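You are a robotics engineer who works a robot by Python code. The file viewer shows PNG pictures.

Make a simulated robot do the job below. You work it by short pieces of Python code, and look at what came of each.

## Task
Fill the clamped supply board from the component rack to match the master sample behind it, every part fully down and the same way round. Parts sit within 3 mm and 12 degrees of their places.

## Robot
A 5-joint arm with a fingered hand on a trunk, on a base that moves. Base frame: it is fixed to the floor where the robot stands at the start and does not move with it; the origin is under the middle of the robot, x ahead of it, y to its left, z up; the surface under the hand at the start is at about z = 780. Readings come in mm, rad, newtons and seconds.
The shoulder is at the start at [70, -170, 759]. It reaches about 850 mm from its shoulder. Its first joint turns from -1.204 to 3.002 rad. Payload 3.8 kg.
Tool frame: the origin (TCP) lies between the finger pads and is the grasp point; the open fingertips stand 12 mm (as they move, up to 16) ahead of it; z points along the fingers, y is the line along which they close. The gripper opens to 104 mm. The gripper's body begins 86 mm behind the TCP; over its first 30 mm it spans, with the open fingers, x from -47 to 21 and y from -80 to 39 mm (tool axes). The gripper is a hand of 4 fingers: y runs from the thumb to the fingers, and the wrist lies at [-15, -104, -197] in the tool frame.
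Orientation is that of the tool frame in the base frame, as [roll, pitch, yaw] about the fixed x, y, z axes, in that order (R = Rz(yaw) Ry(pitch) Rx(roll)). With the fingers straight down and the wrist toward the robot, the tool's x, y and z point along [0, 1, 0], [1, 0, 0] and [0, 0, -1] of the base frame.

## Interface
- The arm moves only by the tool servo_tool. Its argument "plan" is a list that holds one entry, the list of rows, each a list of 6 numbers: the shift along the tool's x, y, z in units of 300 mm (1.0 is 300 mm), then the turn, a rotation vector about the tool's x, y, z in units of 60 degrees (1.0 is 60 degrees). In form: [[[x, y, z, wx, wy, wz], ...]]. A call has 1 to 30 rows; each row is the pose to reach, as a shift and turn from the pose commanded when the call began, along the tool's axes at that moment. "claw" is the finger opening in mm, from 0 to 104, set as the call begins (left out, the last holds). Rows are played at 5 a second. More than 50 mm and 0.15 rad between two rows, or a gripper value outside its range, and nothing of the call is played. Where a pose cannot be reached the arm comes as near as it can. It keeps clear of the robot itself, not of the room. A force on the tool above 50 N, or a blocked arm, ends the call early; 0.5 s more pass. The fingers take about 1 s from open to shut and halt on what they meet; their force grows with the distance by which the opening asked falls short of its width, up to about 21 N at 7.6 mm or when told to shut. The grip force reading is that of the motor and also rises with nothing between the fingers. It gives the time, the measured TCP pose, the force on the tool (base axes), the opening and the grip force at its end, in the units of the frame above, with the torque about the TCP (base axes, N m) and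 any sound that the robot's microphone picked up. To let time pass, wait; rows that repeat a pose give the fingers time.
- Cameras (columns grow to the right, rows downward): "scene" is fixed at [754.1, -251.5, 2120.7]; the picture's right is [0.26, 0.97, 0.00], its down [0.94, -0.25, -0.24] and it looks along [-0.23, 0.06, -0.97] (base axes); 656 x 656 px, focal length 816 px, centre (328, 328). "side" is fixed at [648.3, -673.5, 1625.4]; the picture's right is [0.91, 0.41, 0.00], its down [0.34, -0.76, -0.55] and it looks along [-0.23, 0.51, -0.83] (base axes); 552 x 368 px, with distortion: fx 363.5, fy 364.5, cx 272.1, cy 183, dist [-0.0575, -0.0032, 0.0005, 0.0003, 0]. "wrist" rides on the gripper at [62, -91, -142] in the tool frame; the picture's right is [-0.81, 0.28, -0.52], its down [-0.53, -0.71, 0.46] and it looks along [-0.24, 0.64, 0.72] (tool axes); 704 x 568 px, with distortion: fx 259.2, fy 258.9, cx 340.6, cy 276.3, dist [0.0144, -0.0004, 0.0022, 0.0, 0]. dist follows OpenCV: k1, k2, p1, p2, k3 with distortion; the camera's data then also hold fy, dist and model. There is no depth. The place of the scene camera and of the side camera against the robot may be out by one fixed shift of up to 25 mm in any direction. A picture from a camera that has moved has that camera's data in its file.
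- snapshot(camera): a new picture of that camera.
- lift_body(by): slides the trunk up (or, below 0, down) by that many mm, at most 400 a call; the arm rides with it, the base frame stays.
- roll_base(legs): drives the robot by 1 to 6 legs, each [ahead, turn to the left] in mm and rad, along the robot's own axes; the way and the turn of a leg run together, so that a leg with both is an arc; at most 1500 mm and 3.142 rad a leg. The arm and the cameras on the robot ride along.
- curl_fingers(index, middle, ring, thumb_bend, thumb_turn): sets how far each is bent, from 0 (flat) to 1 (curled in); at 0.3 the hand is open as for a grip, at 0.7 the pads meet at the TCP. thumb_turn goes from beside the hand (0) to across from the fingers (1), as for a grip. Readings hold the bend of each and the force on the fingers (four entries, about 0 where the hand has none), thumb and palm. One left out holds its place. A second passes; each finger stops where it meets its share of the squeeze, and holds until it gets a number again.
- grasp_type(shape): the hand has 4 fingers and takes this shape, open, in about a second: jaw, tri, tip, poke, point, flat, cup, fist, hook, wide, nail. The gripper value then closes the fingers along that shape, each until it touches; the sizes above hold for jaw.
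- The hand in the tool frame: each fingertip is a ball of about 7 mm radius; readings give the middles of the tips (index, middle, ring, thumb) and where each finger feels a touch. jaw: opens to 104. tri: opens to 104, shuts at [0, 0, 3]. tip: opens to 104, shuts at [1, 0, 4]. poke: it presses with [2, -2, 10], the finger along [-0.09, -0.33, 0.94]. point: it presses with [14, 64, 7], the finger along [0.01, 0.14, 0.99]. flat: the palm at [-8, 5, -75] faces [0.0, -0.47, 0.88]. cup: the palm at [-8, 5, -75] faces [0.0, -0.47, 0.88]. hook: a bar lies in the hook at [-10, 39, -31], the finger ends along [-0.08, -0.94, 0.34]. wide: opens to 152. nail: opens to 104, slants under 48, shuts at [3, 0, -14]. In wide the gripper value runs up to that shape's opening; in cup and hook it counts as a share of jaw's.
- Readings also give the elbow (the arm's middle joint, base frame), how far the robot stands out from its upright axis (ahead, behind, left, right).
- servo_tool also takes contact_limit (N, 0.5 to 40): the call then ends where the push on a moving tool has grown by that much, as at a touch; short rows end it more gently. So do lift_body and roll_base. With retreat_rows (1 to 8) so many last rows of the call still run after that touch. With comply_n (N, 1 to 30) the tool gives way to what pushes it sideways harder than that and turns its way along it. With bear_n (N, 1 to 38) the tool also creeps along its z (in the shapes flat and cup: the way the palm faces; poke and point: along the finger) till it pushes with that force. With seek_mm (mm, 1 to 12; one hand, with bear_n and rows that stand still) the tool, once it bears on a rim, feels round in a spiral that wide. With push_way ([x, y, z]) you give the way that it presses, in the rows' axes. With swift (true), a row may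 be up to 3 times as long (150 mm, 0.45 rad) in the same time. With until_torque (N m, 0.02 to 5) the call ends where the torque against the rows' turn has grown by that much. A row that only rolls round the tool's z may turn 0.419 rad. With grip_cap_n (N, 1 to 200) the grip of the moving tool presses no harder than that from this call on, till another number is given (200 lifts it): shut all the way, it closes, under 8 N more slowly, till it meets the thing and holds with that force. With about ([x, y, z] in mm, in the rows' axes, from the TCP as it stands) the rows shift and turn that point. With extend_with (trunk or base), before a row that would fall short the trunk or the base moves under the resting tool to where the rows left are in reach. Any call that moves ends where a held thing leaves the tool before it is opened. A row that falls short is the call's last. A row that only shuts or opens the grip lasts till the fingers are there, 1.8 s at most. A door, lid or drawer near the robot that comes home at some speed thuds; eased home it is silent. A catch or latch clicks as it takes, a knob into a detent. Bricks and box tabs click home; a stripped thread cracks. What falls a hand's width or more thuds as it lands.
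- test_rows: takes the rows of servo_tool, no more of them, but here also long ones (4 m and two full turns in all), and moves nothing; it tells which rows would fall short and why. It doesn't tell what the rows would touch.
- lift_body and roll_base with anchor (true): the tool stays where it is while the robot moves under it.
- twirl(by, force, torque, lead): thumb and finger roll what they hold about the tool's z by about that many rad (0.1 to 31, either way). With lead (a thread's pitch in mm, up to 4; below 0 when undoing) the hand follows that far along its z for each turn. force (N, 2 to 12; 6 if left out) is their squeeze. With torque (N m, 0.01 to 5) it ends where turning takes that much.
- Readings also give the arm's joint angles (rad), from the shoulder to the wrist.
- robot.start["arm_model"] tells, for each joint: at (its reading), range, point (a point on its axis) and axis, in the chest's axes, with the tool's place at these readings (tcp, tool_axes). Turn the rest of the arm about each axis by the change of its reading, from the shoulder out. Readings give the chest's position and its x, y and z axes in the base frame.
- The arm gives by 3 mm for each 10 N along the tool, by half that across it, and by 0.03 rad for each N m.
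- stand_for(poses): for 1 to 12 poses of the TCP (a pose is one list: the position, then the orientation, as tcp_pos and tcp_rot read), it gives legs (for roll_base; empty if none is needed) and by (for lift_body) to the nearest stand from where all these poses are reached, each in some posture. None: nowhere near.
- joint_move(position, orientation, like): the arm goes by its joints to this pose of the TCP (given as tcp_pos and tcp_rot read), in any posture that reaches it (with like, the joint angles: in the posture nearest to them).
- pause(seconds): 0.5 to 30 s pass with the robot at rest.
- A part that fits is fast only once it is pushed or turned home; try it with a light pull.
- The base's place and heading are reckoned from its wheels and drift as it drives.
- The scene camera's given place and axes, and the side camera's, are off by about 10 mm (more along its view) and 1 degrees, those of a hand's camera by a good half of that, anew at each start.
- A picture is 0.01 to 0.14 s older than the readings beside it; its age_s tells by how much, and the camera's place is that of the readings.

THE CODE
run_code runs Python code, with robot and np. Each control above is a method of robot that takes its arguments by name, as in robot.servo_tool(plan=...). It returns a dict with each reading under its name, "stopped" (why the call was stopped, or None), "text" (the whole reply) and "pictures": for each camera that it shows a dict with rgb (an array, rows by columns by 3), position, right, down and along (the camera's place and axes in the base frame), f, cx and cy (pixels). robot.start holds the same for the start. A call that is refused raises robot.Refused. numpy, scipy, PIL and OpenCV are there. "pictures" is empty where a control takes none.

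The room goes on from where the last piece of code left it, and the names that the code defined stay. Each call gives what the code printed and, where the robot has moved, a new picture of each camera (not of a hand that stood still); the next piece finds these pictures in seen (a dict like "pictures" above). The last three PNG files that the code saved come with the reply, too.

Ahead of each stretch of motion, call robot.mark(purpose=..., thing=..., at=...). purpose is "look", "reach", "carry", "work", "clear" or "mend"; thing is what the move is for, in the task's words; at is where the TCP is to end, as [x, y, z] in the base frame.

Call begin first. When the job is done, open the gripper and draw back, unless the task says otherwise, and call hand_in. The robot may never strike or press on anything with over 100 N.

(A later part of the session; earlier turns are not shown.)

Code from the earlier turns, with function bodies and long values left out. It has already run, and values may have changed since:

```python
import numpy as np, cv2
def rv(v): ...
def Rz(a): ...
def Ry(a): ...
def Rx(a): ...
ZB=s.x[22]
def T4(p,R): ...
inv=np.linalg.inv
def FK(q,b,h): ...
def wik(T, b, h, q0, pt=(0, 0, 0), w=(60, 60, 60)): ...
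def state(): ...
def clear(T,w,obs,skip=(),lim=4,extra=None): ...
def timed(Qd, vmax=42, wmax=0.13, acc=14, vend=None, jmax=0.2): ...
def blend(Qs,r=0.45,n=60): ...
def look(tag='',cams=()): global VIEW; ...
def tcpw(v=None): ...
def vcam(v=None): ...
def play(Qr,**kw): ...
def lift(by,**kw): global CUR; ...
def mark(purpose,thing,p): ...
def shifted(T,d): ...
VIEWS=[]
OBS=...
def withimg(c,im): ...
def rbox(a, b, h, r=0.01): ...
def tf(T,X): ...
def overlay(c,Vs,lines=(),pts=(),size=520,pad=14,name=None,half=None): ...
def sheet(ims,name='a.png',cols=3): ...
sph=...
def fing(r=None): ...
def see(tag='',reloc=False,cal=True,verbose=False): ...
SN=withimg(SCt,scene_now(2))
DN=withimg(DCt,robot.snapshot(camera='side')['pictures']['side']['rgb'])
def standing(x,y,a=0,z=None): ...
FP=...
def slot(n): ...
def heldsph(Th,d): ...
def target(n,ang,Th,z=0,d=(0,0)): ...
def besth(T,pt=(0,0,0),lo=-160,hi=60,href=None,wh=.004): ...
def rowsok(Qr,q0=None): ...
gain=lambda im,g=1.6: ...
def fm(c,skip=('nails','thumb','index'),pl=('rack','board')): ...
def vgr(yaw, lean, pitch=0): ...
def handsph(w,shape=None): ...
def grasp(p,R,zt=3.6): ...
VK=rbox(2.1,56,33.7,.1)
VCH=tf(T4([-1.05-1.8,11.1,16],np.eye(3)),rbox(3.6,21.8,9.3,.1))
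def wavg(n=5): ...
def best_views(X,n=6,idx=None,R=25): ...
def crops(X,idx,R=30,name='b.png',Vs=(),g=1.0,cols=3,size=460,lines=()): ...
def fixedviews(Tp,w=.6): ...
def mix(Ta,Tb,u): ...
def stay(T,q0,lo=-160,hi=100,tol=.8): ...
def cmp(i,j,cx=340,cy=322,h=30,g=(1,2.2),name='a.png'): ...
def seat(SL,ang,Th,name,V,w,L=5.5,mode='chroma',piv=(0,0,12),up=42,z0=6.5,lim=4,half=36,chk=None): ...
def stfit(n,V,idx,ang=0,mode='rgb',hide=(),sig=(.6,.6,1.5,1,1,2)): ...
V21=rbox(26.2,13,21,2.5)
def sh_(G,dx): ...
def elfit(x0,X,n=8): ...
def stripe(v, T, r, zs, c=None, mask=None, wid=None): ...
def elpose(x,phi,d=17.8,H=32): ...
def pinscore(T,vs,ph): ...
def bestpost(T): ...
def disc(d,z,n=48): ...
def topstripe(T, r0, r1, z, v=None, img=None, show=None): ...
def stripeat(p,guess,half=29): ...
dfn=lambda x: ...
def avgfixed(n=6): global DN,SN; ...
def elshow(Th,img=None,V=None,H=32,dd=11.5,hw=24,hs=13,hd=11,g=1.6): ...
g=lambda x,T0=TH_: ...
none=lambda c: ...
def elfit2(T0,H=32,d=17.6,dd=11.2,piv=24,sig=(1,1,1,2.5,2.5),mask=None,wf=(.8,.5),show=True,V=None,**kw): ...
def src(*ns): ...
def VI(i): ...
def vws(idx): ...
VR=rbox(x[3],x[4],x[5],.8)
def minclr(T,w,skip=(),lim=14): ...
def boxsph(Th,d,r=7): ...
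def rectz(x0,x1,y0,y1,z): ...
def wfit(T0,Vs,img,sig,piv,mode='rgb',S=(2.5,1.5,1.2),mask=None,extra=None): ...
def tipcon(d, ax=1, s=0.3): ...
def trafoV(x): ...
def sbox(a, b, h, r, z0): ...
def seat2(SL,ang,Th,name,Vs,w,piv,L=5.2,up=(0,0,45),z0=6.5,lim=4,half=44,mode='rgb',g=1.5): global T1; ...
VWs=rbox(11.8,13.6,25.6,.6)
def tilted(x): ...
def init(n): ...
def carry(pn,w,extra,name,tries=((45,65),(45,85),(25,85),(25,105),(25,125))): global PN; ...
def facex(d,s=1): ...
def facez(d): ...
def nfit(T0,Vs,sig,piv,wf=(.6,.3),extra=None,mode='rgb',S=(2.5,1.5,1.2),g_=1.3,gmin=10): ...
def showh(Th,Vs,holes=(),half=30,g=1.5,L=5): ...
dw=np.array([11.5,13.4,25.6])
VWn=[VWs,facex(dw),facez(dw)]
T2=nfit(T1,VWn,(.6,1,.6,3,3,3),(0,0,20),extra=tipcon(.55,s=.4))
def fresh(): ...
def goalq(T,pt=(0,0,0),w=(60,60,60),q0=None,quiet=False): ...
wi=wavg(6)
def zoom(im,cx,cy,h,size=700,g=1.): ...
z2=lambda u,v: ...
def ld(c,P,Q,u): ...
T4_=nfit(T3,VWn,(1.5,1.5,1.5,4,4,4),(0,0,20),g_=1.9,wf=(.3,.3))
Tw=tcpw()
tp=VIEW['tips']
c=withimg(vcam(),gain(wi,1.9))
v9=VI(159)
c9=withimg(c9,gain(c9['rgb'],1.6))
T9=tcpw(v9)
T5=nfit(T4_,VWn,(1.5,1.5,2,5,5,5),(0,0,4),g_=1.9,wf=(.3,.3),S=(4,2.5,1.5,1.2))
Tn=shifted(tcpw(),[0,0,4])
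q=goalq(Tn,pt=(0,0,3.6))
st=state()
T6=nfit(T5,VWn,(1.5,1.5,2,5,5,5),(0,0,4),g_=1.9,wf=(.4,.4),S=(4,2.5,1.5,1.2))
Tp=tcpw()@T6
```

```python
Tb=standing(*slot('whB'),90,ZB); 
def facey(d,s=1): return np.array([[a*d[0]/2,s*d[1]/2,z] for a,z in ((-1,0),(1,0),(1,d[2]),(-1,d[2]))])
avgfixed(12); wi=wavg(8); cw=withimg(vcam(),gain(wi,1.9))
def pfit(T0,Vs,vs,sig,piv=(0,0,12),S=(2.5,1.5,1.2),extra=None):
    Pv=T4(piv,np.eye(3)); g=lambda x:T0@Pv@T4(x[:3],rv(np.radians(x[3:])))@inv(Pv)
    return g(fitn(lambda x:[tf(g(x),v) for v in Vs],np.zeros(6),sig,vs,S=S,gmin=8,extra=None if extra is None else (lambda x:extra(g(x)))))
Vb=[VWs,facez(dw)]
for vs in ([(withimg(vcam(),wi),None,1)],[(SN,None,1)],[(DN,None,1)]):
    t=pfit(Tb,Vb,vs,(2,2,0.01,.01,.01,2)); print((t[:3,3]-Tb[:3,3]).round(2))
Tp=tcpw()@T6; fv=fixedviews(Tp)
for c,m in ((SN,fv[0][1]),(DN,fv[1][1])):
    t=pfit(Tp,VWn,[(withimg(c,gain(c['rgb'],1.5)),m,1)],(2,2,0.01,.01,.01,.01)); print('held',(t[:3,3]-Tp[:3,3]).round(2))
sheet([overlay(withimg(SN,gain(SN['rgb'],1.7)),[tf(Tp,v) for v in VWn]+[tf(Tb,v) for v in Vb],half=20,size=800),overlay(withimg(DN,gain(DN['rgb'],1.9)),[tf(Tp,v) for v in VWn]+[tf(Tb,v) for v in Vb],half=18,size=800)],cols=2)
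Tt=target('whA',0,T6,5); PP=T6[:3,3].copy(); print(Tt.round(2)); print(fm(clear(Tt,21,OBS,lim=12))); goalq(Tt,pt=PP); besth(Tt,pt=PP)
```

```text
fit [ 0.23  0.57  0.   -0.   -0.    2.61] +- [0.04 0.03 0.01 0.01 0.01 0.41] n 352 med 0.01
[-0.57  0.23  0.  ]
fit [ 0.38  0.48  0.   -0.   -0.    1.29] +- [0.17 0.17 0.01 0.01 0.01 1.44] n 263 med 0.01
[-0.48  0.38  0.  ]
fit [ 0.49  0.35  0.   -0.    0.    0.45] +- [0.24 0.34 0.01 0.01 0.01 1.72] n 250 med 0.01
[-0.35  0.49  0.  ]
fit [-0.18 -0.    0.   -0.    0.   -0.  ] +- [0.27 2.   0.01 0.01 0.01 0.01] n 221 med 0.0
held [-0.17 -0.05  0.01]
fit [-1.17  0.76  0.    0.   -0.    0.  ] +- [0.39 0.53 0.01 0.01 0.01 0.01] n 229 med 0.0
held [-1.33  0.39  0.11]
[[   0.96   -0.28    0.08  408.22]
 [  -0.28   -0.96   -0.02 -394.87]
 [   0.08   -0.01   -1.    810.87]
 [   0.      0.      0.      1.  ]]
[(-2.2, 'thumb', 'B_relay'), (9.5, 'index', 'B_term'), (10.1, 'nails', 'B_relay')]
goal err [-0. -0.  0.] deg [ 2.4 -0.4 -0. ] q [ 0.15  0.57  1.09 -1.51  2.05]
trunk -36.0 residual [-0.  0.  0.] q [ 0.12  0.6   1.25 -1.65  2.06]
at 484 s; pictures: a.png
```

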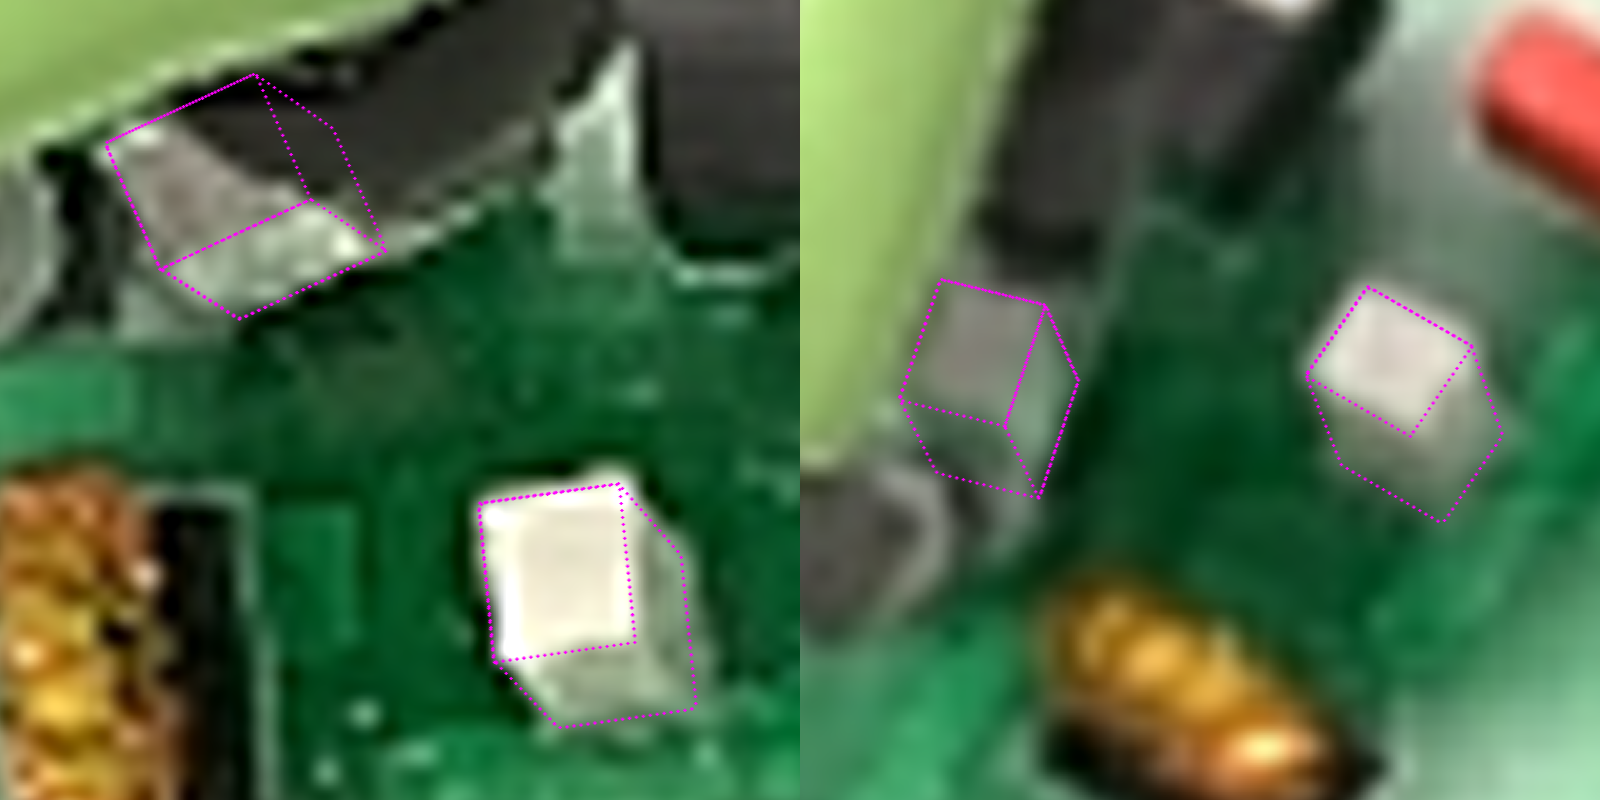

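```python
st=state(); tp=VIEW['tips']
for dh in (0,-20,-36,-55):
    Tt=target('whA',0,T6,5); q,e,a_=wik(Tt,st[:3],st[3]+dh,st[4:],pt=PP); F=FK(q,st[:3],st[3]+dh)
    tz=(tf(F,tp[[0,3]])[:,2]-ZB).round(2); pz=(tf(F@T6,[[0,-3.75,-5],[0,3.75,-5]])[:,2]-ZB).round(2)
    print(dh,a_.round(1),'tip centres',tz,'pins',pz,[ (w,fm(clear(F,w,OBS,lim=6))[:1]) for w in (9.6,14,16)])
print('now',(tf(tcpw(),tp[[0,3]])[:,2]-ZB).round(2),fm(clear(tcpw(),9.6,OBS,lim=12)))
print('160',fm(clear(tcpw(VI(160)),9.6,OBS,lim=12)),(tf(tcpw(VI(160)),tp[[0,3]])[:,2]-ZB).round(2))
print({k:v.round(1).tolist() for k,v in handsph(9.6).items() if k in('thumb','nails')})
stfit('relay',VR,[159,160,161,162],0)
```

```text
0 [ 2.3 -0.3 -0. ] tip centres [6.72 8.61] pins [-0.14  0.15] [(9.6, [(3.1, 'thumb', 'B_relay')]), (14, [(1.4, 'thumb', 'B_relay')]), (16, [(0.6, 'thumb', 'B_relay')])]
-20 [ 1.  -0.2 -0. ] tip centres [6.89 8.38] pins [-0.06  0.07] [(9.6, [(2.6, 'thumb', 'B_relay')]), (14, [(0.9, 'thumb', 'B_relay')]), (16, [(0.1, 'thumb', 'B_relay')])]
-36 [-0.  0.  0.] tip centres [7.02 8.2 ] pins [ 0. -0.] [(9.6, [(2.2, 'thumb', 'B_relay')]), (14, [(0.5, 'thumb', 'B_relay')]), (16, [(-0.3, 'thumb', 'B_relay')])]
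-55 [-1.1  0.2  0. ] tip centres [7.18 7.99] pins [ 0.08 -0.07] [(9.6, [(1.8, 'thumb', 'B_relay')]), (14, [(0.1, 'thumb', 'B_relay')]), (16, [(-0.7, 'thumb', 'B_relay')])]
now [10.65 12.88] [(5.3, 'thumb', 'B_relay'), (9.3, 'index', 'B_choke')]
160 [(1.0, 'thumb', 'B_relay'), (3.0, 'index', 'B_choke'), (10.1, 'nails', 'B_choke')] [6.77 9.18]
{'nails': [[-2.5, -14.8, 10.6, 1.6], [-2.5, 14.8, 10.6, 1.6], [2.5, -14.8, 10.6, 1.6], [2.5, 14.8, 10.6, 1.6]], 'thumb': [[0.0, -11.8, 3.3, 7.5], [0.0, -14.9, -1.8, 8.2], [0.0, -18.0, -6.9, 8.8], [0.0, -21.1, -12.0, 9.5], [0.0, -21.1, -12.0, 9.5], [0.0, -22.7, -17.3, 10.1], [0.0, -24.3, -22.7, 10.7], [0.0, -25.9, -28.0, 11.2], [0.0, -27.5, -33.3, 11.8], [0.0, -29.0, -38.7, 12.4], [0.0, -30.6, -44.0, 13.0], [0.0, -30.6, -44.0, 13.0], [0.0, -29.0, -49.2, 14.0], [0.0, -27.4, -54.3, 15.0], [0.0, -25.8, -59.5, 16.0], [0.0, -24.2, -64.7, 17.0], [0.0, -22.6, -69.8, 18.0], [0.0, -21.0, -75.0, 19.0], [0.0, -21.0, -75.0, 19.0], [0.0, -21.2, -80.0, 19.0], [0.0, -21.4, -85.0, 19.0], [0.0, -21.6, -90.0, 19.0], [0.0, -21.8, -95.0, 19.0], [0.0, -22.0, -100.0, 19.0]]}
relay fit [ 1.04  0.91  1.85  2.68  1.35 -0.25] +- [0.04 0.02 0.12 0.17 0.25 0.08] n 824 med 0.13
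at 484 s; pictures: none, as the robot has not moved
```

```python
print(np.ptp(V21,axis=0) if 'V21' in globals() else None)
def leanpose(Xs,Ys,th,gap,zc=18.5,z=0):
    t=np.radians(th); s=(zc+5.8*np.sin(t))/np.cos(t); Xp=Xs+gap+s*np.sin(t)+5.8*np.cos(t); R=Ry(-t)
    return T4(np.array([Xp,Ys,ZB+z])+5*R[:,2],R)
st=state()
for n in ('red1','blue','red2'):
    Ys=slot(n)[1]; Xs=slot(n)[0]+12.6
    for th in (10,):
        Tl=leanpose(Xs,Ys,th,.8); Th=Tl@inv(T6); q,e,a_=wik(Th,st[:3],st[3],st[4:],pt=PP); F=FK(q,st[:3],st[3])
        print(n,Tl[:3,3].round(1),'res',a_.round(1),q.round(2),[(w,fm(clear(F,w,OBS,lim=8))[:2]) for w in (9.6,22)],'board',[c for c in clear(F,22,OBS,lim=3) if c[2]=='board'])
        Tg=leanpose(Xs,Ys,12.5,0)@grasp([1,0,20],vgr(270,0,0)); q2,e,a_=wik(Tg,st[:3],st[3],q,pt=(0,0,3.6)); print('   regrasp res',a_.round(1),q2.round(2),fm(clear(Tg,23,OBS,lim=8))[:2])
        for dh in (-40,40): print('     dh',dh,wik(Th,st[:3],st[3]+dh,st[4:],pt=PP)[2].round(1),wik(Tg,st[:3],st[3]+dh,q,pt=(0,0,3.6))[2].round(1))
```

```text
[26.2 13.  21. ]
red1 [ 474.3 -335.   805.3] res [ 8.9 -0.3  0.8] [ 0.27  0.5   1.03 -1.37  2.11] [(9.6, [(-4.4, 'index', 'B_whB'), (-0.1, 'middle', 'B_whB')]), (22, [(-5.8, 'index', 'B_whB'), (-0.1, 'middle', 'B_whB')])] board [(np.float64(-7.3), 'nails', 'board'), (np.float64(-4.9), 'index', 'board'), (np.float64(2.3), 'thumb', 'board')]
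   regrasp res [8.6 0.8 1.4] [ 0.16  0.53  1.21 -1.34  1.89] [(6.5, 'thumb', 'B_red1'), (6.6, 'index', 'B_red1')]
     dh -40 [ 6.8 -0.3  0.7] [6.5 0.5 1.1]
     dh 40 [11.2 -0.6  1.1] [10.8  1.   1.7]
blue [ 474.2 -294.9  805.3] res [11.6 -0.   0.8] [ 0.28  0.45  1.07 -1.42  2.13] [(9.6, [(-4.3, 'index', 'B_red1'), (1.1, 'index', 'B_blue')]), (22, [(-7.6, 'index', 'B_red1'), (3.9, 'middle', 'B_red1')])] board [(np.float64(-8.2), 'nails', 'board'), (np.float64(-5.7), 'index', 'board'), (np.float64(3.0), 'thumb', 'board')]
   regrasp res [11.6  1.3  1.7] [ 0.18  0.48  1.25 -1.39  1.89] [(6.5, 'thumb', 'B_blue'), (6.7, 'index', 'B_blue')]
     dh -40 [ 9.8 -0.1  0.8] [9.8 0.9 1.6]
     dh 40 [13.6 -0.2  1. ] [13.5  1.6  2. ]
red2 [ 474.  -254.9  805.3] res [14.5  0.4  0.8] [ 0.29  0.4   1.11 -1.46  2.14] [(9.6, [(-5.6, 'index', 'B_blue'), (0.9, 'index', 'B_red2')]), (22, [(-9.2, 'index', 'B_blue'), (2.2, 'middle', 'B_blue')])] board [(np.float64(-9.1), 'nails', 'board'), (np.float64(-6.6), 'index', 'board')]
   regrasp res [14.8  1.9  2.1] [ 0.2   0.43  1.28 -1.43  1.89] [(5.6, 'thumb', 'B_el2'), (6.4, 'thumb', 'B_red2')]
     dh -40 [13.   0.3  0.8] [13.2  1.5  2. ]
     dh 40 [16.2  0.4  0.8] [16.4  2.2  2.2]
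at 484 s; pictures: none, as the robot has not moved
```

```python
print(OBS['B_yel'],[ (k,OBS[k][1][:3,3].round(),OBS[k][2]) for k in ('clampa','clampb','clampc','clampd','B_term')],slot('yel'))
for n,half in (('yel',12.6),):
    Ys=slot(n)[1]; Xs=slot(n)[0]+half
    for th in (9,11):
      for dy in (0,-2):
        Tl=leanpose(Xs,Ys+dy,th,.8); Th=Tl@inv(T6); q,e,a_=wik(Th,st[:3],st[3],st[4:],pt=PP); F=FK(q,st[:3],st[3])
        print(n,th,dy,Tl[:3,3].round(1),'res',a_.round(1),q.round(2),[(w,fm(clear(F,w,OBS,lim=10))[:3]) for w in (9.6,23)],'tips z',(tf(F,tp[[0,3]])[:,2]-ZB).round(1))
        Tg=leanpose(Xs,Ys+dy,12.5,0)@grasp([1,0,20],vgr(270,0,0)); q2,e,a_=wik(Tg,st[:3],st[3],q,pt=(0,0,3.6)); print('   regrasp res',a_.round(1),q2.round(2),fm(clear(Tg,23,OBS,lim=8))[:2])
Ty=standing(*slot('yel'),0,ZB); X=Ty[:3,3]+[0,0,10]; idx=best_views(X,6); crops(X,idx,R=30,Vs=[tf(Ty,V21)],g=1.3,name='a.png')
```

```text
('b', array([[   1.   ,   -0.   ,    0.   ,  452.514],
       [   0.   ,    1.   ,    0.   , -450.743],
       [   0.   ,    0.   ,    1.   ,  800.608],
       [   0.   ,    0.   ,    0.   ,    1.   ]]), array([26., 13., 20.])) [('clampa', array([ 480., -176.,  801.]), array([16., 22.,  8.])), ('clampb', array([ 424., -176.,  801.]), array([16., 22.,  8.])), ('clampc', array([ 480., -478.,  801.]), array([16., 22.,  8.])), ('clampd', array([ 424., -478.,  801.]), array([16., 22.,  8.])), ('B_term', array([ 395., -445.,  801.]), array([30., 14., 19.]))] [ 453.051 -451.244]
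yel 9 0 [ 474.5 -451.2  805.4] res [ 2.9 -0.8  0.6] [ 0.34  0.62  0.71 -1.14  2.02] [(9.6, [(-4.5, 'index', 'clampc'), (-2.4, 'thumb', 'B_choke'), (0.1, 'nails', 'clampc')]), (23, [(-4.4, 'thumb', 'B_choke'), (-4.0, 'index', 'clampc'), (0.8, 'nails', 'clampc')])] tips z [6.6 8.6]
   regrasp res [1.3 0.  0.3] [ 0.18  0.66  0.98 -1.14  1.86] [(-5.0, 'thumb', 'B_choke'), (6.2, 'nails', 'B_choke')]
yel 9 -2 [ 474.5 -453.2  805.4] res [ 2.9 -0.8  0.6] [ 0.35  0.62  0.71 -1.14  2.02] [(9.6, [(-5.6, 'index', 'clampc'), (-0.7, 'thumb', 'B_choke'), (0.1, 'nails', 'clampc')]), (23, [(-4.0, 'index', 'clampc'), (-3.4, 'thumb', 'B_choke'), (0.8, 'nails', 'clampc')])] tips z [6.6 8.6]
   regrasp res [1.2 0.  0.2] [ 0.18  0.67  0.97 -1.14  1.86] [(-3.7, 'thumb', 'B_choke'), (4.5, 'thumb', 'B_yel')]
yel 11 0 [ 475.  -451.2  805.3] res [ 2.6 -0.5  0.5] [ 0.31  0.62  0.75 -1.13  2.06] [(9.6, [(-4.9, 'index', 'clampc'), (-2.8, 'thumb', 'B_choke'), (0.1, 'nails', 'clampc')]), (23, [(-4.9, 'thumb', 'B_choke'), (-4.5, 'index', 'clampc'), (0.8, 'nails', 'clampc')])] tips z [6.6 8.5]
   regrasp res [1.3 0.  0.3] [ 0.18  0.66  0.98 -1.14  1.86] [(-5.0, 'thumb', 'B_choke'), (6.2, 'nails', 'B_choke')]
yel 11 -2 [ 475.  -453.2  805.3] res [ 2.6 -0.5  0.5] [ 0.32  0.63  0.74 -1.13  2.05] [(9.6, [(-6.0, 'index', 'clampc'), (-1.1, 'thumb', 'B_choke'), (0.0, 'nails', 'clampc')]), (23, [(-4.5, 'index', 'clampc'), (-3.9, 'thumb', 'B_choke'), (0.7, 'nails', 'clampc')])] tips z [6.6 8.5]
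   regrasp res [1.2 0.  0.2] [ 0.18  0.67  0.97 -1.14  1.86] [(-3.7, 'thumb', 'B_choke'), (4.5, 'thumb', 'B_yel')]
at 484 s; pictures: a.png
```

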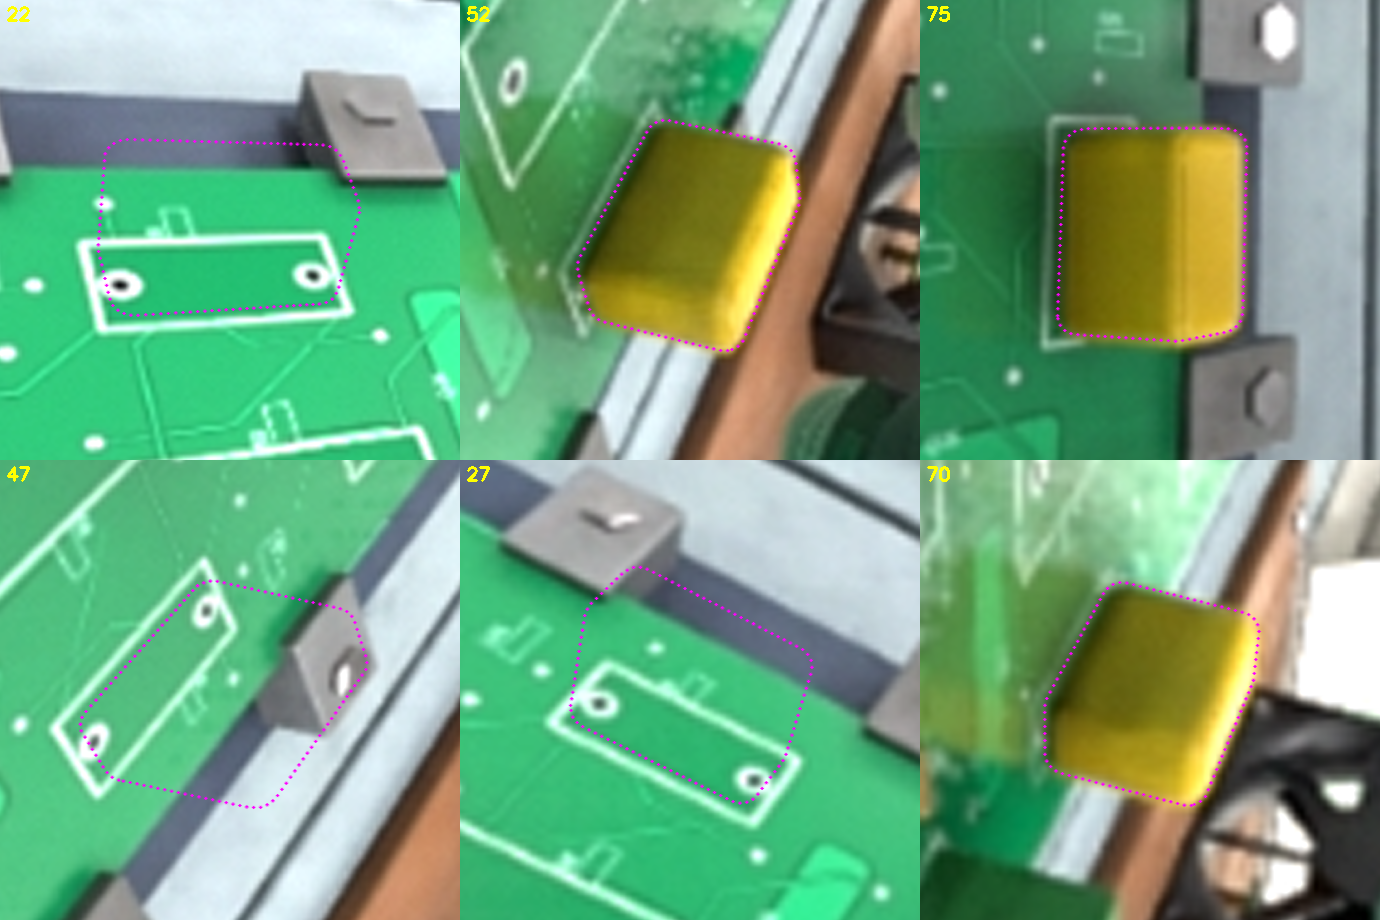

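```python
print([(v['i'],v['tag'],round(v['w'],1)) for v in VIEWS if 56<=v['i']<=100])
Tc=standing(*slot('choke'),0,ZB); X=Tc[:3,3]+[0,0,16]; idx=best_views(X,6,idx=list(range(95,163))); print(idx)
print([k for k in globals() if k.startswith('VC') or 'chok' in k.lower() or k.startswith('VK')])
crops(X,idx,R=32,Vs=[tf(Tc,rbox(33,20,36))],g=1.4,name='a.png')
for n in ('red1','blue'):
  Ys=slot(n)[1]; Xs=slot(n)[0]+12.6
  for yw in (0,8):
    Tl=leanpose(Xs,Ys,10,.8); Tl=T4(Tl[:3,3],Rz(np.radians(yw))@Tl[:3,:3]); Th=Tl@inv(T6); print(n,yw,[(w,fm(clear(Th,w,OBS,lim=10))[:3]) for w in (9.6,22)])
```

```text
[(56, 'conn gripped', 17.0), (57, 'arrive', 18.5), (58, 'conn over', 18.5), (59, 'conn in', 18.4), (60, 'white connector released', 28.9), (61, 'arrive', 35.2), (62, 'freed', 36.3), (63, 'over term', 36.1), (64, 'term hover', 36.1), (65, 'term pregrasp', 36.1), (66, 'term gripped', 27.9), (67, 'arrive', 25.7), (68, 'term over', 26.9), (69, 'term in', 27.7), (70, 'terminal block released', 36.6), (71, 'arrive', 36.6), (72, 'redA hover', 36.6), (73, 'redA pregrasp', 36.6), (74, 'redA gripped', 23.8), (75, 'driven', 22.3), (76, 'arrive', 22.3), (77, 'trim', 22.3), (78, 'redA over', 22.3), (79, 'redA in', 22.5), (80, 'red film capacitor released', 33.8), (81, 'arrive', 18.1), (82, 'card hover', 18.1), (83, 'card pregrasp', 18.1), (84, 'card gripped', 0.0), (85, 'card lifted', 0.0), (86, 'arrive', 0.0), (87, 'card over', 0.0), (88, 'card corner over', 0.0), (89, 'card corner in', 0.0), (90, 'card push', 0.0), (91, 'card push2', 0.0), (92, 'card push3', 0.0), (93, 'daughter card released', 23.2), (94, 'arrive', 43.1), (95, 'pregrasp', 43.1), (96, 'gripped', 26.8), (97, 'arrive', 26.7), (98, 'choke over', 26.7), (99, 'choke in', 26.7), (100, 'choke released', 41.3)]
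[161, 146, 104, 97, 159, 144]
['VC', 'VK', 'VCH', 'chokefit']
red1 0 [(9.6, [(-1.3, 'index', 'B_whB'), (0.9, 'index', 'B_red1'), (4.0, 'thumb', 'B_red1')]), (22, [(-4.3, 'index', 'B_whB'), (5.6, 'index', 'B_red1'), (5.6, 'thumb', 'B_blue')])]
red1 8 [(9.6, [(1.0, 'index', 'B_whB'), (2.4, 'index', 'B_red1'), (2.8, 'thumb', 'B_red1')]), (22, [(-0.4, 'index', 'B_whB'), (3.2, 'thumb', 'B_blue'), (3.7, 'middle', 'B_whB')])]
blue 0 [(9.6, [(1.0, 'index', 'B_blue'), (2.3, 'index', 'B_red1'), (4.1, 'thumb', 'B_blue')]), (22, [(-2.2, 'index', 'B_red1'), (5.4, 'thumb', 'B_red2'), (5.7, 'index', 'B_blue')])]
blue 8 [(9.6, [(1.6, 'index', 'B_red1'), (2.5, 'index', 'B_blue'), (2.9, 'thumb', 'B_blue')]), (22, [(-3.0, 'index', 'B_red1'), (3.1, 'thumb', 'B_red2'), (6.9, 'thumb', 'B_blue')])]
at 484 s; pictures: a.png
```

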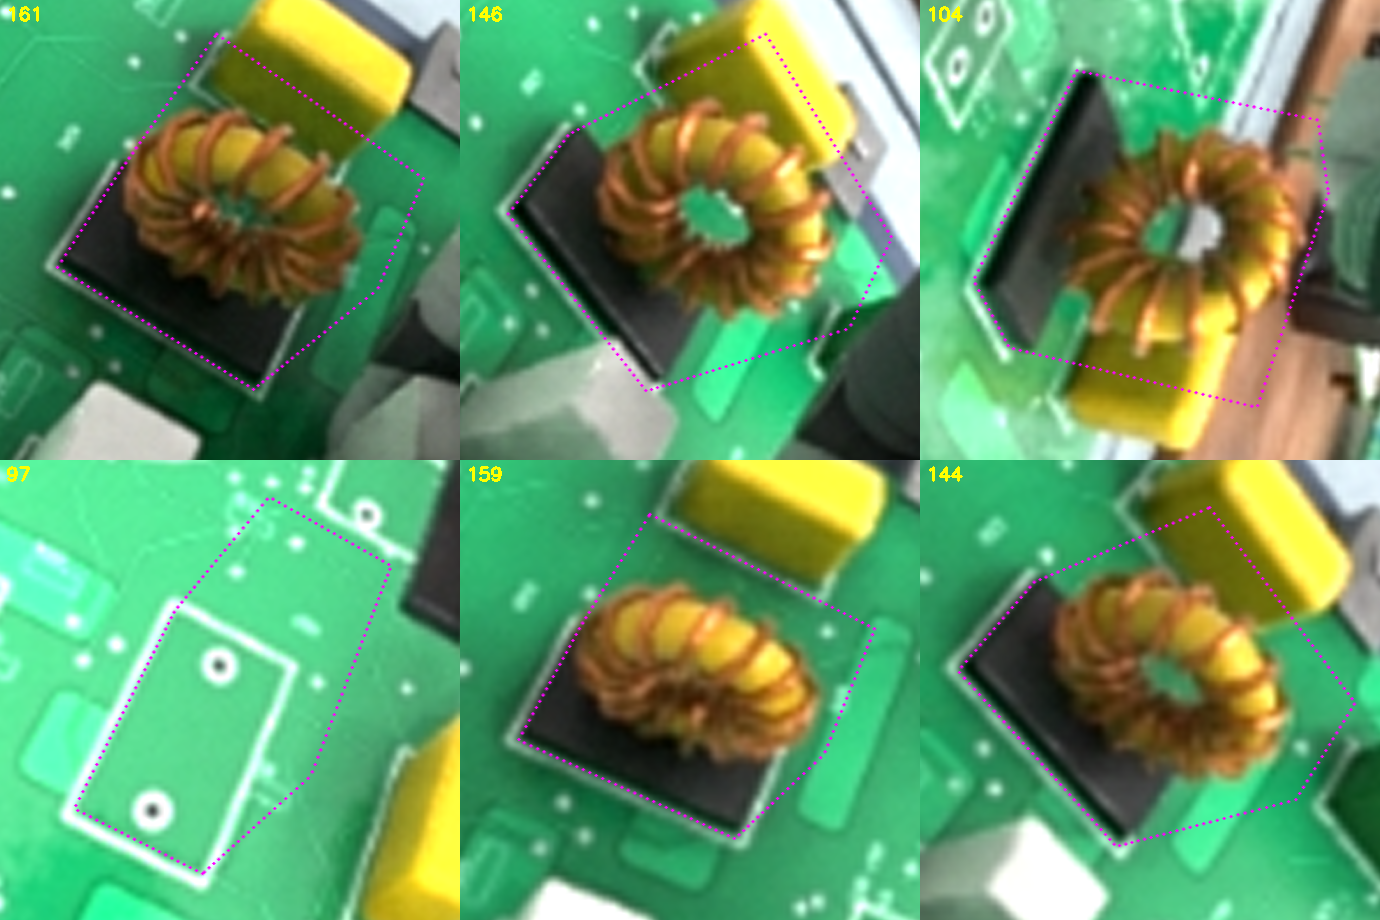

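```python
print([np.c_[v.min(0),v.max(0)].round(1).tolist() for v in (VCH if isinstance(VCH,list) else [VCH])][:4], VK.shape if hasattr(VK,'shape') else len(VK))
CH0=OBS['B_choke']; OB2={k:v for k,v in OBS.items() if k!='B_choke'}
OB2['ch_plate']=('b',Tc,np.array([33,20,3.5])); OB2['ch_ring']=('c',Tc@T4([0,6,19.5],Rx(np.pi/2)),np.array([32,32,12.]))
def lean2(Xp,Y,th,z=0): R=Ry(np.radians(th)); return T4(np.array([Xp,Y,ZB+z])+5*R[:,2],R)
Yc=slot('choke')[1]; print(slot('choke'))
Tl=lean2(427.2,Yc,8.5); Th=Tl@inv(T6); q,e,a_=wik(Th,st[:3],st[3],st[4:],pt=PP); F=FK(q,st[:3],st[3])
print('res',a_.round(1),q.round(2),'tips z',(tf(F,tp[[0,3]])[:,2]-ZB).round(1))
for O in (OBS,OB2): print([(w,fm(clear(F,w,O,lim=8))[:4]) for w in (9.6,23)])
for th in (8,14.5):
    Tg=lean2(427.2,Yc,th)@grasp([-1.5,0,20],vgr(270,0,0)); q2,e,a_=wik(Tg,st[:3],st[3],q,pt=(0,0,3.6)); print('regrasp res',a_.round(1),q2.round(2),[[fm(clear(Tg,w,O,lim=8))[:2] for w in (10,23)] for O in (OBS,OB2)])
v=VI(96); print(v['tips'].round(1))
```

```text
[[[-4.6, -1.0], [0.3, 21.9], [16.1, 25.2]]] (8, 3)
[ 452.944 -412.224]
res [ 4.9 -2.3  0. ] [ 0.35  0.58  0.78 -1.45  1.88] tips z [6.2 9. ]
[(9.6, [(-3.4, 'thumb', 'B_choke'), (1.5, 'nails', 'B_choke'), (5.3, 'index', 'B_choke'), (6.3, 'index', 'B_term')]), (23, [(-0.7, 'thumb', 'B_choke'), (4.7, 'index', 'B_term'), (5.1, 'thumb', 'B_whB'), (6.9, 'nails', 'B_choke')])]
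[(9.6, [(-0.7, 'thumb', 'ch_plate'), (0.3, 'thumb', 'ch_ring'), (1.6, 'nails', 'ch_plate'), (5.5, 'index', 'ch_plate')]), (23, [(0.8, 'thumb', 'ch_plate'), (4.7, 'index', 'B_term'), (4.7, 'thumb', 'ch_ring'), (5.1, 'thumb', 'B_whB')])]
regrasp res [ 2.9 -0.9  0.1] [ 0.27  0.61  0.96 -1.47  1.63] [[[(-0.0, 'thumb', 'B_choke'), (0.6, 'index', 'B_choke')], [(3.5, 'thumb', 'B_choke'), (4.3, 'index', 'B_choke')]], [[(2.8, 'thumb', 'ch_ring'), (3.3, 'index', 'ch_ring')], [(7.6, 'thumb', 'ch_ring')]]]
regrasp res [ 5.1 -2.5  0.2] [ 0.37  0.6   0.81 -1.47  1.52] [[[(-2.8, 'thumb', 'B_choke'), (-2.0, 'index', 'B_choke')], [(1.9, 'thumb', 'B_choke'), (2.8, 'index', 'B_choke')]], [[(0.7, 'thumb', 'ch_ring'), (1.2, 'index', 'ch_ring')], [(6.2, 'thumb', 'ch_ring'), (6.7, 'index', 'ch_ring')]]]
[[  0.4  20.    3.9]
 [ -8.9  -4.4 -56.1]
 [-25.8  -6.4 -63.6]
 [  0.4 -21.2   2.8]]
at 484 s; pictures: none, as the robot has not moved
```

```python
TH_=T6; PP=TH_[:3,3].copy(); HS_=heldsph(TH_,(13.6,13.6,26))
Th=lean2(427.2,Yc,8.5)@inv(TH_); PN=dict(st=state()); dh=besth(Th,pt=PP,wh=.002); print(dh)
Tup=shifted(lean2(425.5,Yc,8.5,z=7)@inv(TH_),[0,0,-dh])
st=state(); q1=goalq(shifted(tcpw(),[0,0,25]),quiet=True,w=(30,30,30)); q2=goalq(Tup,pt=PP,q0=q1)
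Qr=timed(blend([st[4:],q1,q2]),vmax=22,acc=8); D=tcpw()@inv(FK(st[4:],st[:3],st[3]))
for q in Qr: F=D@FK(q,st[:3],st[3]); print(((F@TH_)[:3,3]-[0,0,ZB]).round(1),clear(F,9.6,OB2,lim=3,extra=HS_)[:2])
for z in np.linspace(0,dh,6): print(round(z),clear(shifted(F,[0,0,z]),9.6,OB2,lim=3,extra=HS_)[:3])
print(rowsok(Qr))
```

```text
trunk -88.0 residual [-0.1  0.  -0. ] q [ 0.28  0.66  1.15 -1.8   1.86]
-88.0
goal err [ 0.  0. -0.] deg [-0.4  0.2 -0. ] q [ 0.28  0.66  1.18 -1.83  1.86]
[ 415.9 -394.6   13.3] []
[ 416.1 -394.8   25.3] []
[ 418.8 -398.9   44.3] []
[ 422.7 -405.2   64.9] []
[ 425.  -409.6   83.9] []
[ 425.8 -411.7   95.8] []
[ 426.  -412.3   99.9] []
0 []
-18 []
-35 []
-53 []
-70 []
-88 [(np.float64(1.2), 'thumb', 'ch_ring'), (np.float64(2.7), 'held', 'ch_ring')]
True
at 484 s; pictures: scene, wrist, side
```

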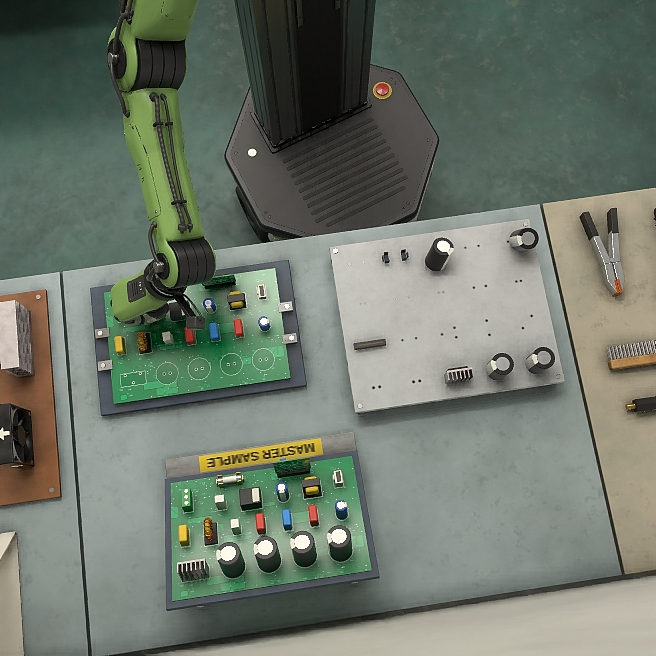

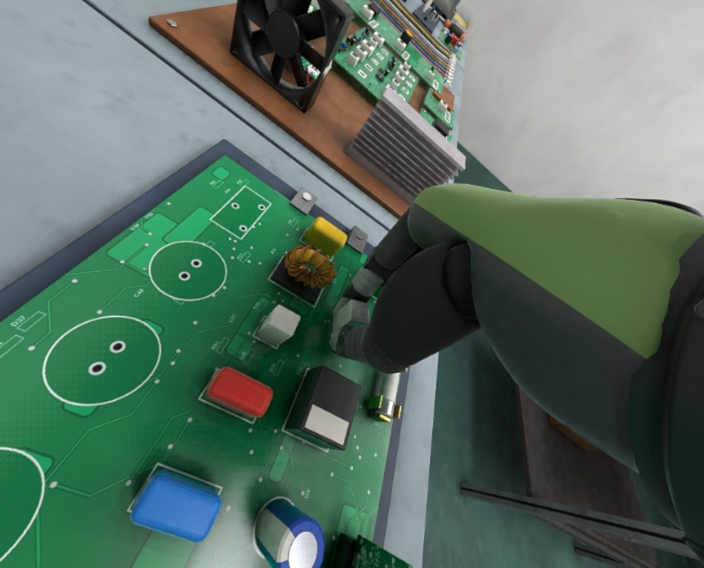

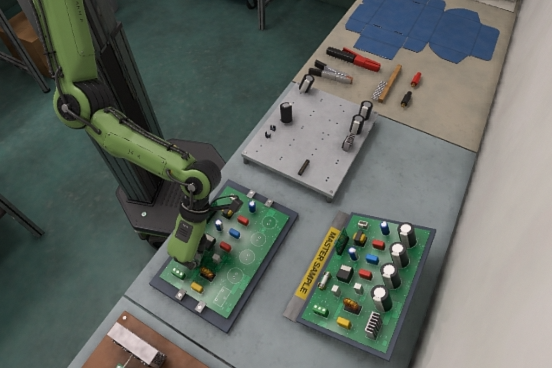

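```python
dh=-72
Tup=shifted(lean2(425.0,Yc,8.5,z=7)@inv(TH_),[0,0,-dh]); mark('mend','white capacitor',Th[:3,3])
st=state(); q1=goalq(shifted(tcpw(),[0,0,25]),quiet=True,w=(30,30,30)); q2=goalq(Tup,pt=PP,q0=q1)
play(timed(blend([st[4:],q1,q2]),vmax=22,acc=8)); fing(); see('over lean spot')
T7=nfit(TH_,VWn,(1,1,1,3,3,3),(0,0,4),g_=1.7,wf=(.4,.4),S=(3,2,1.5,1.2)); Tp=tcpw()@T7
print(Tp.round(2)); print('tips in part',tf(inv(T7),VIEW['tips'][[0,3]]).round(1))
showh(T7,VWn,FP['whA'][0],half=34,g=1.7)
```

```text
goal err [-0. -0.  0.] deg [ 0.3 -0.1  0. ] q [ 0.28  0.65  1.13 -1.77  1.86]
t=485.9 stop=None tcp [ 426.2 -415.6  890.5] F [0.2, 0.6, 0.7] w 8.2 g 11.9 h 1382.3 q [ 0.28  0.65  1.13 -1.78  1.86] [('stops so far', '1, the hardest at 52 N')]
  ff [9.5, 0.1, 0.0, 0.0, 9.6, 0.1] tips [2.4, 5.7, 3.6] [-3.0, -11.8, 2.1] touch [[1.9, 4.4, 2.3], None, None, [-2.6, -8.3, 2.3]] meanF None
view 163 37 holes; tcp [ 425.98 -414.35  890.96]
fit [-0.58 -0.68 -1.2  -0.01  0.91  1.75] +- [0.26 0.37 0.54 0.49 0.23 0.42] n 341 med 0.03
[[   0.99   -0.03    0.16  424.94]
 [   0.03    1.     -0.   -413.43]
 [  -0.16    0.01    0.99  884.39]
 [   0.      0.      0.      1.  ]]
tips in part [[ 0.8 -7.1  3.2]
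 [ 0.9 11.2  4.4]]
at 486 s; pictures: scene, wrist, side, a.png
```

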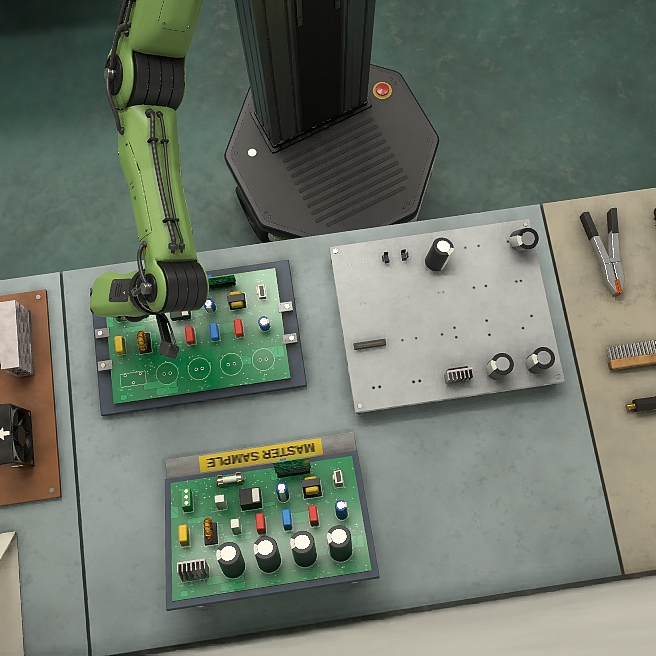

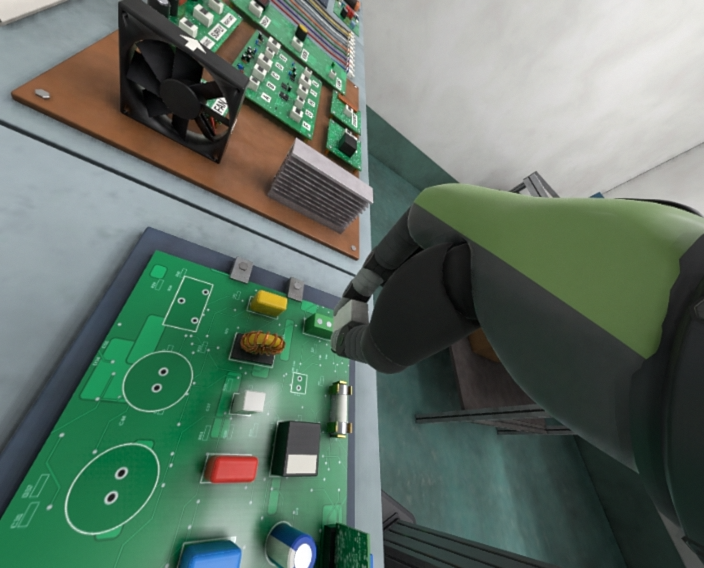

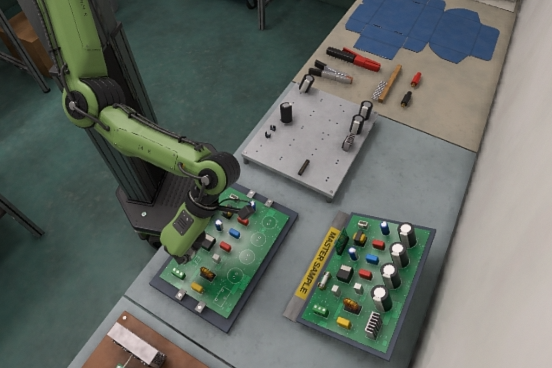

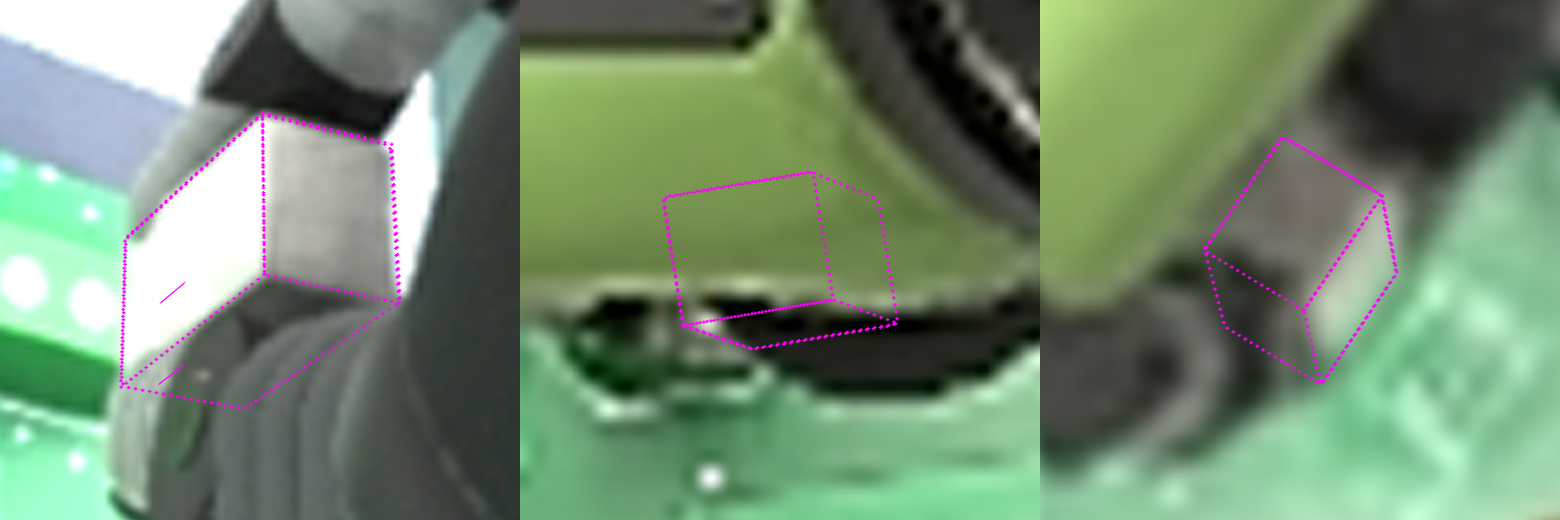

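```python
TH_=mix(T6,T7,.6); PP=TH_[:3,3].copy()
Tn=shifted(tcpw(),[0,0,-72]); print(clear(Tn,9.6,OB2,lim=3,extra=HS_),(Tn@TH_)[:3,3]-[0,0,ZB])
lift(-72,contact_limit=5); fing(); see('lean hover')
T8=nfit(TH_,VWn,(.6,.6,.6,2,2,2),(0,0,4),g_=1.7,wf=(0,.4)); Tp=tcpw()@T8
print(Tp.round(2)); print('pins',(tf(Tp,[[0,3.75,-5],[0,-3.75,-5]])-[0,0,ZB]).round(1),'tips',(tf(tcpw(),VIEW['tips'][[0,3]])-[0,0,ZB]).round(1))
showh(T8,VWn,FP['whA'][0],half=50,g=1.7)
```

```text
[(np.float64(1.0), 'thumb', 'ch_ring')] [ 425.263 -413.157   12.403]
t=490.8 stop=None tcp [ 425.6 -414.   818.9] F [0.5, 0.1, -0.3] w 8.4 g 12.0 h 1312.7 q [ 0.28  0.65  1.12 -1.77  1.86] [('stops so far', '1, the hardest at 52 N')]
  ff [10.2, 0.0, 0.0, 0.0, 10.2, 0.0] tips [2.6, 6.1, 1.9] [-2.5, -12.1, 3.0] touch [[3.1, 5.2, 1.4], None, None, [-1.2, -9.2, 3.6]] meanF None
view 164 31 holes; tcp [ 425.82 -414.41  818.73]
fit [ 0.66 -0.24  0.55 -3.07  1.39 -1.29] +- [0.21 0.28 0.42 0.49 0.23 0.51] n 344 med 0.06
[[   0.98   -0.      0.18  425.76]
 [  -0.      1.      0.05 -413.65]
 [  -0.18   -0.05    0.98  813.05]
 [   0.      0.      0.      1.  ]]
pins [[ 424.8 -410.1    7.5]
 [ 424.9 -417.6    7.9]] tips [[ 426.5 -421.    16.4]
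 [ 426.5 -402.1   15.1]]
at 491 s; pictures: scene, wrist, side, a.png
```

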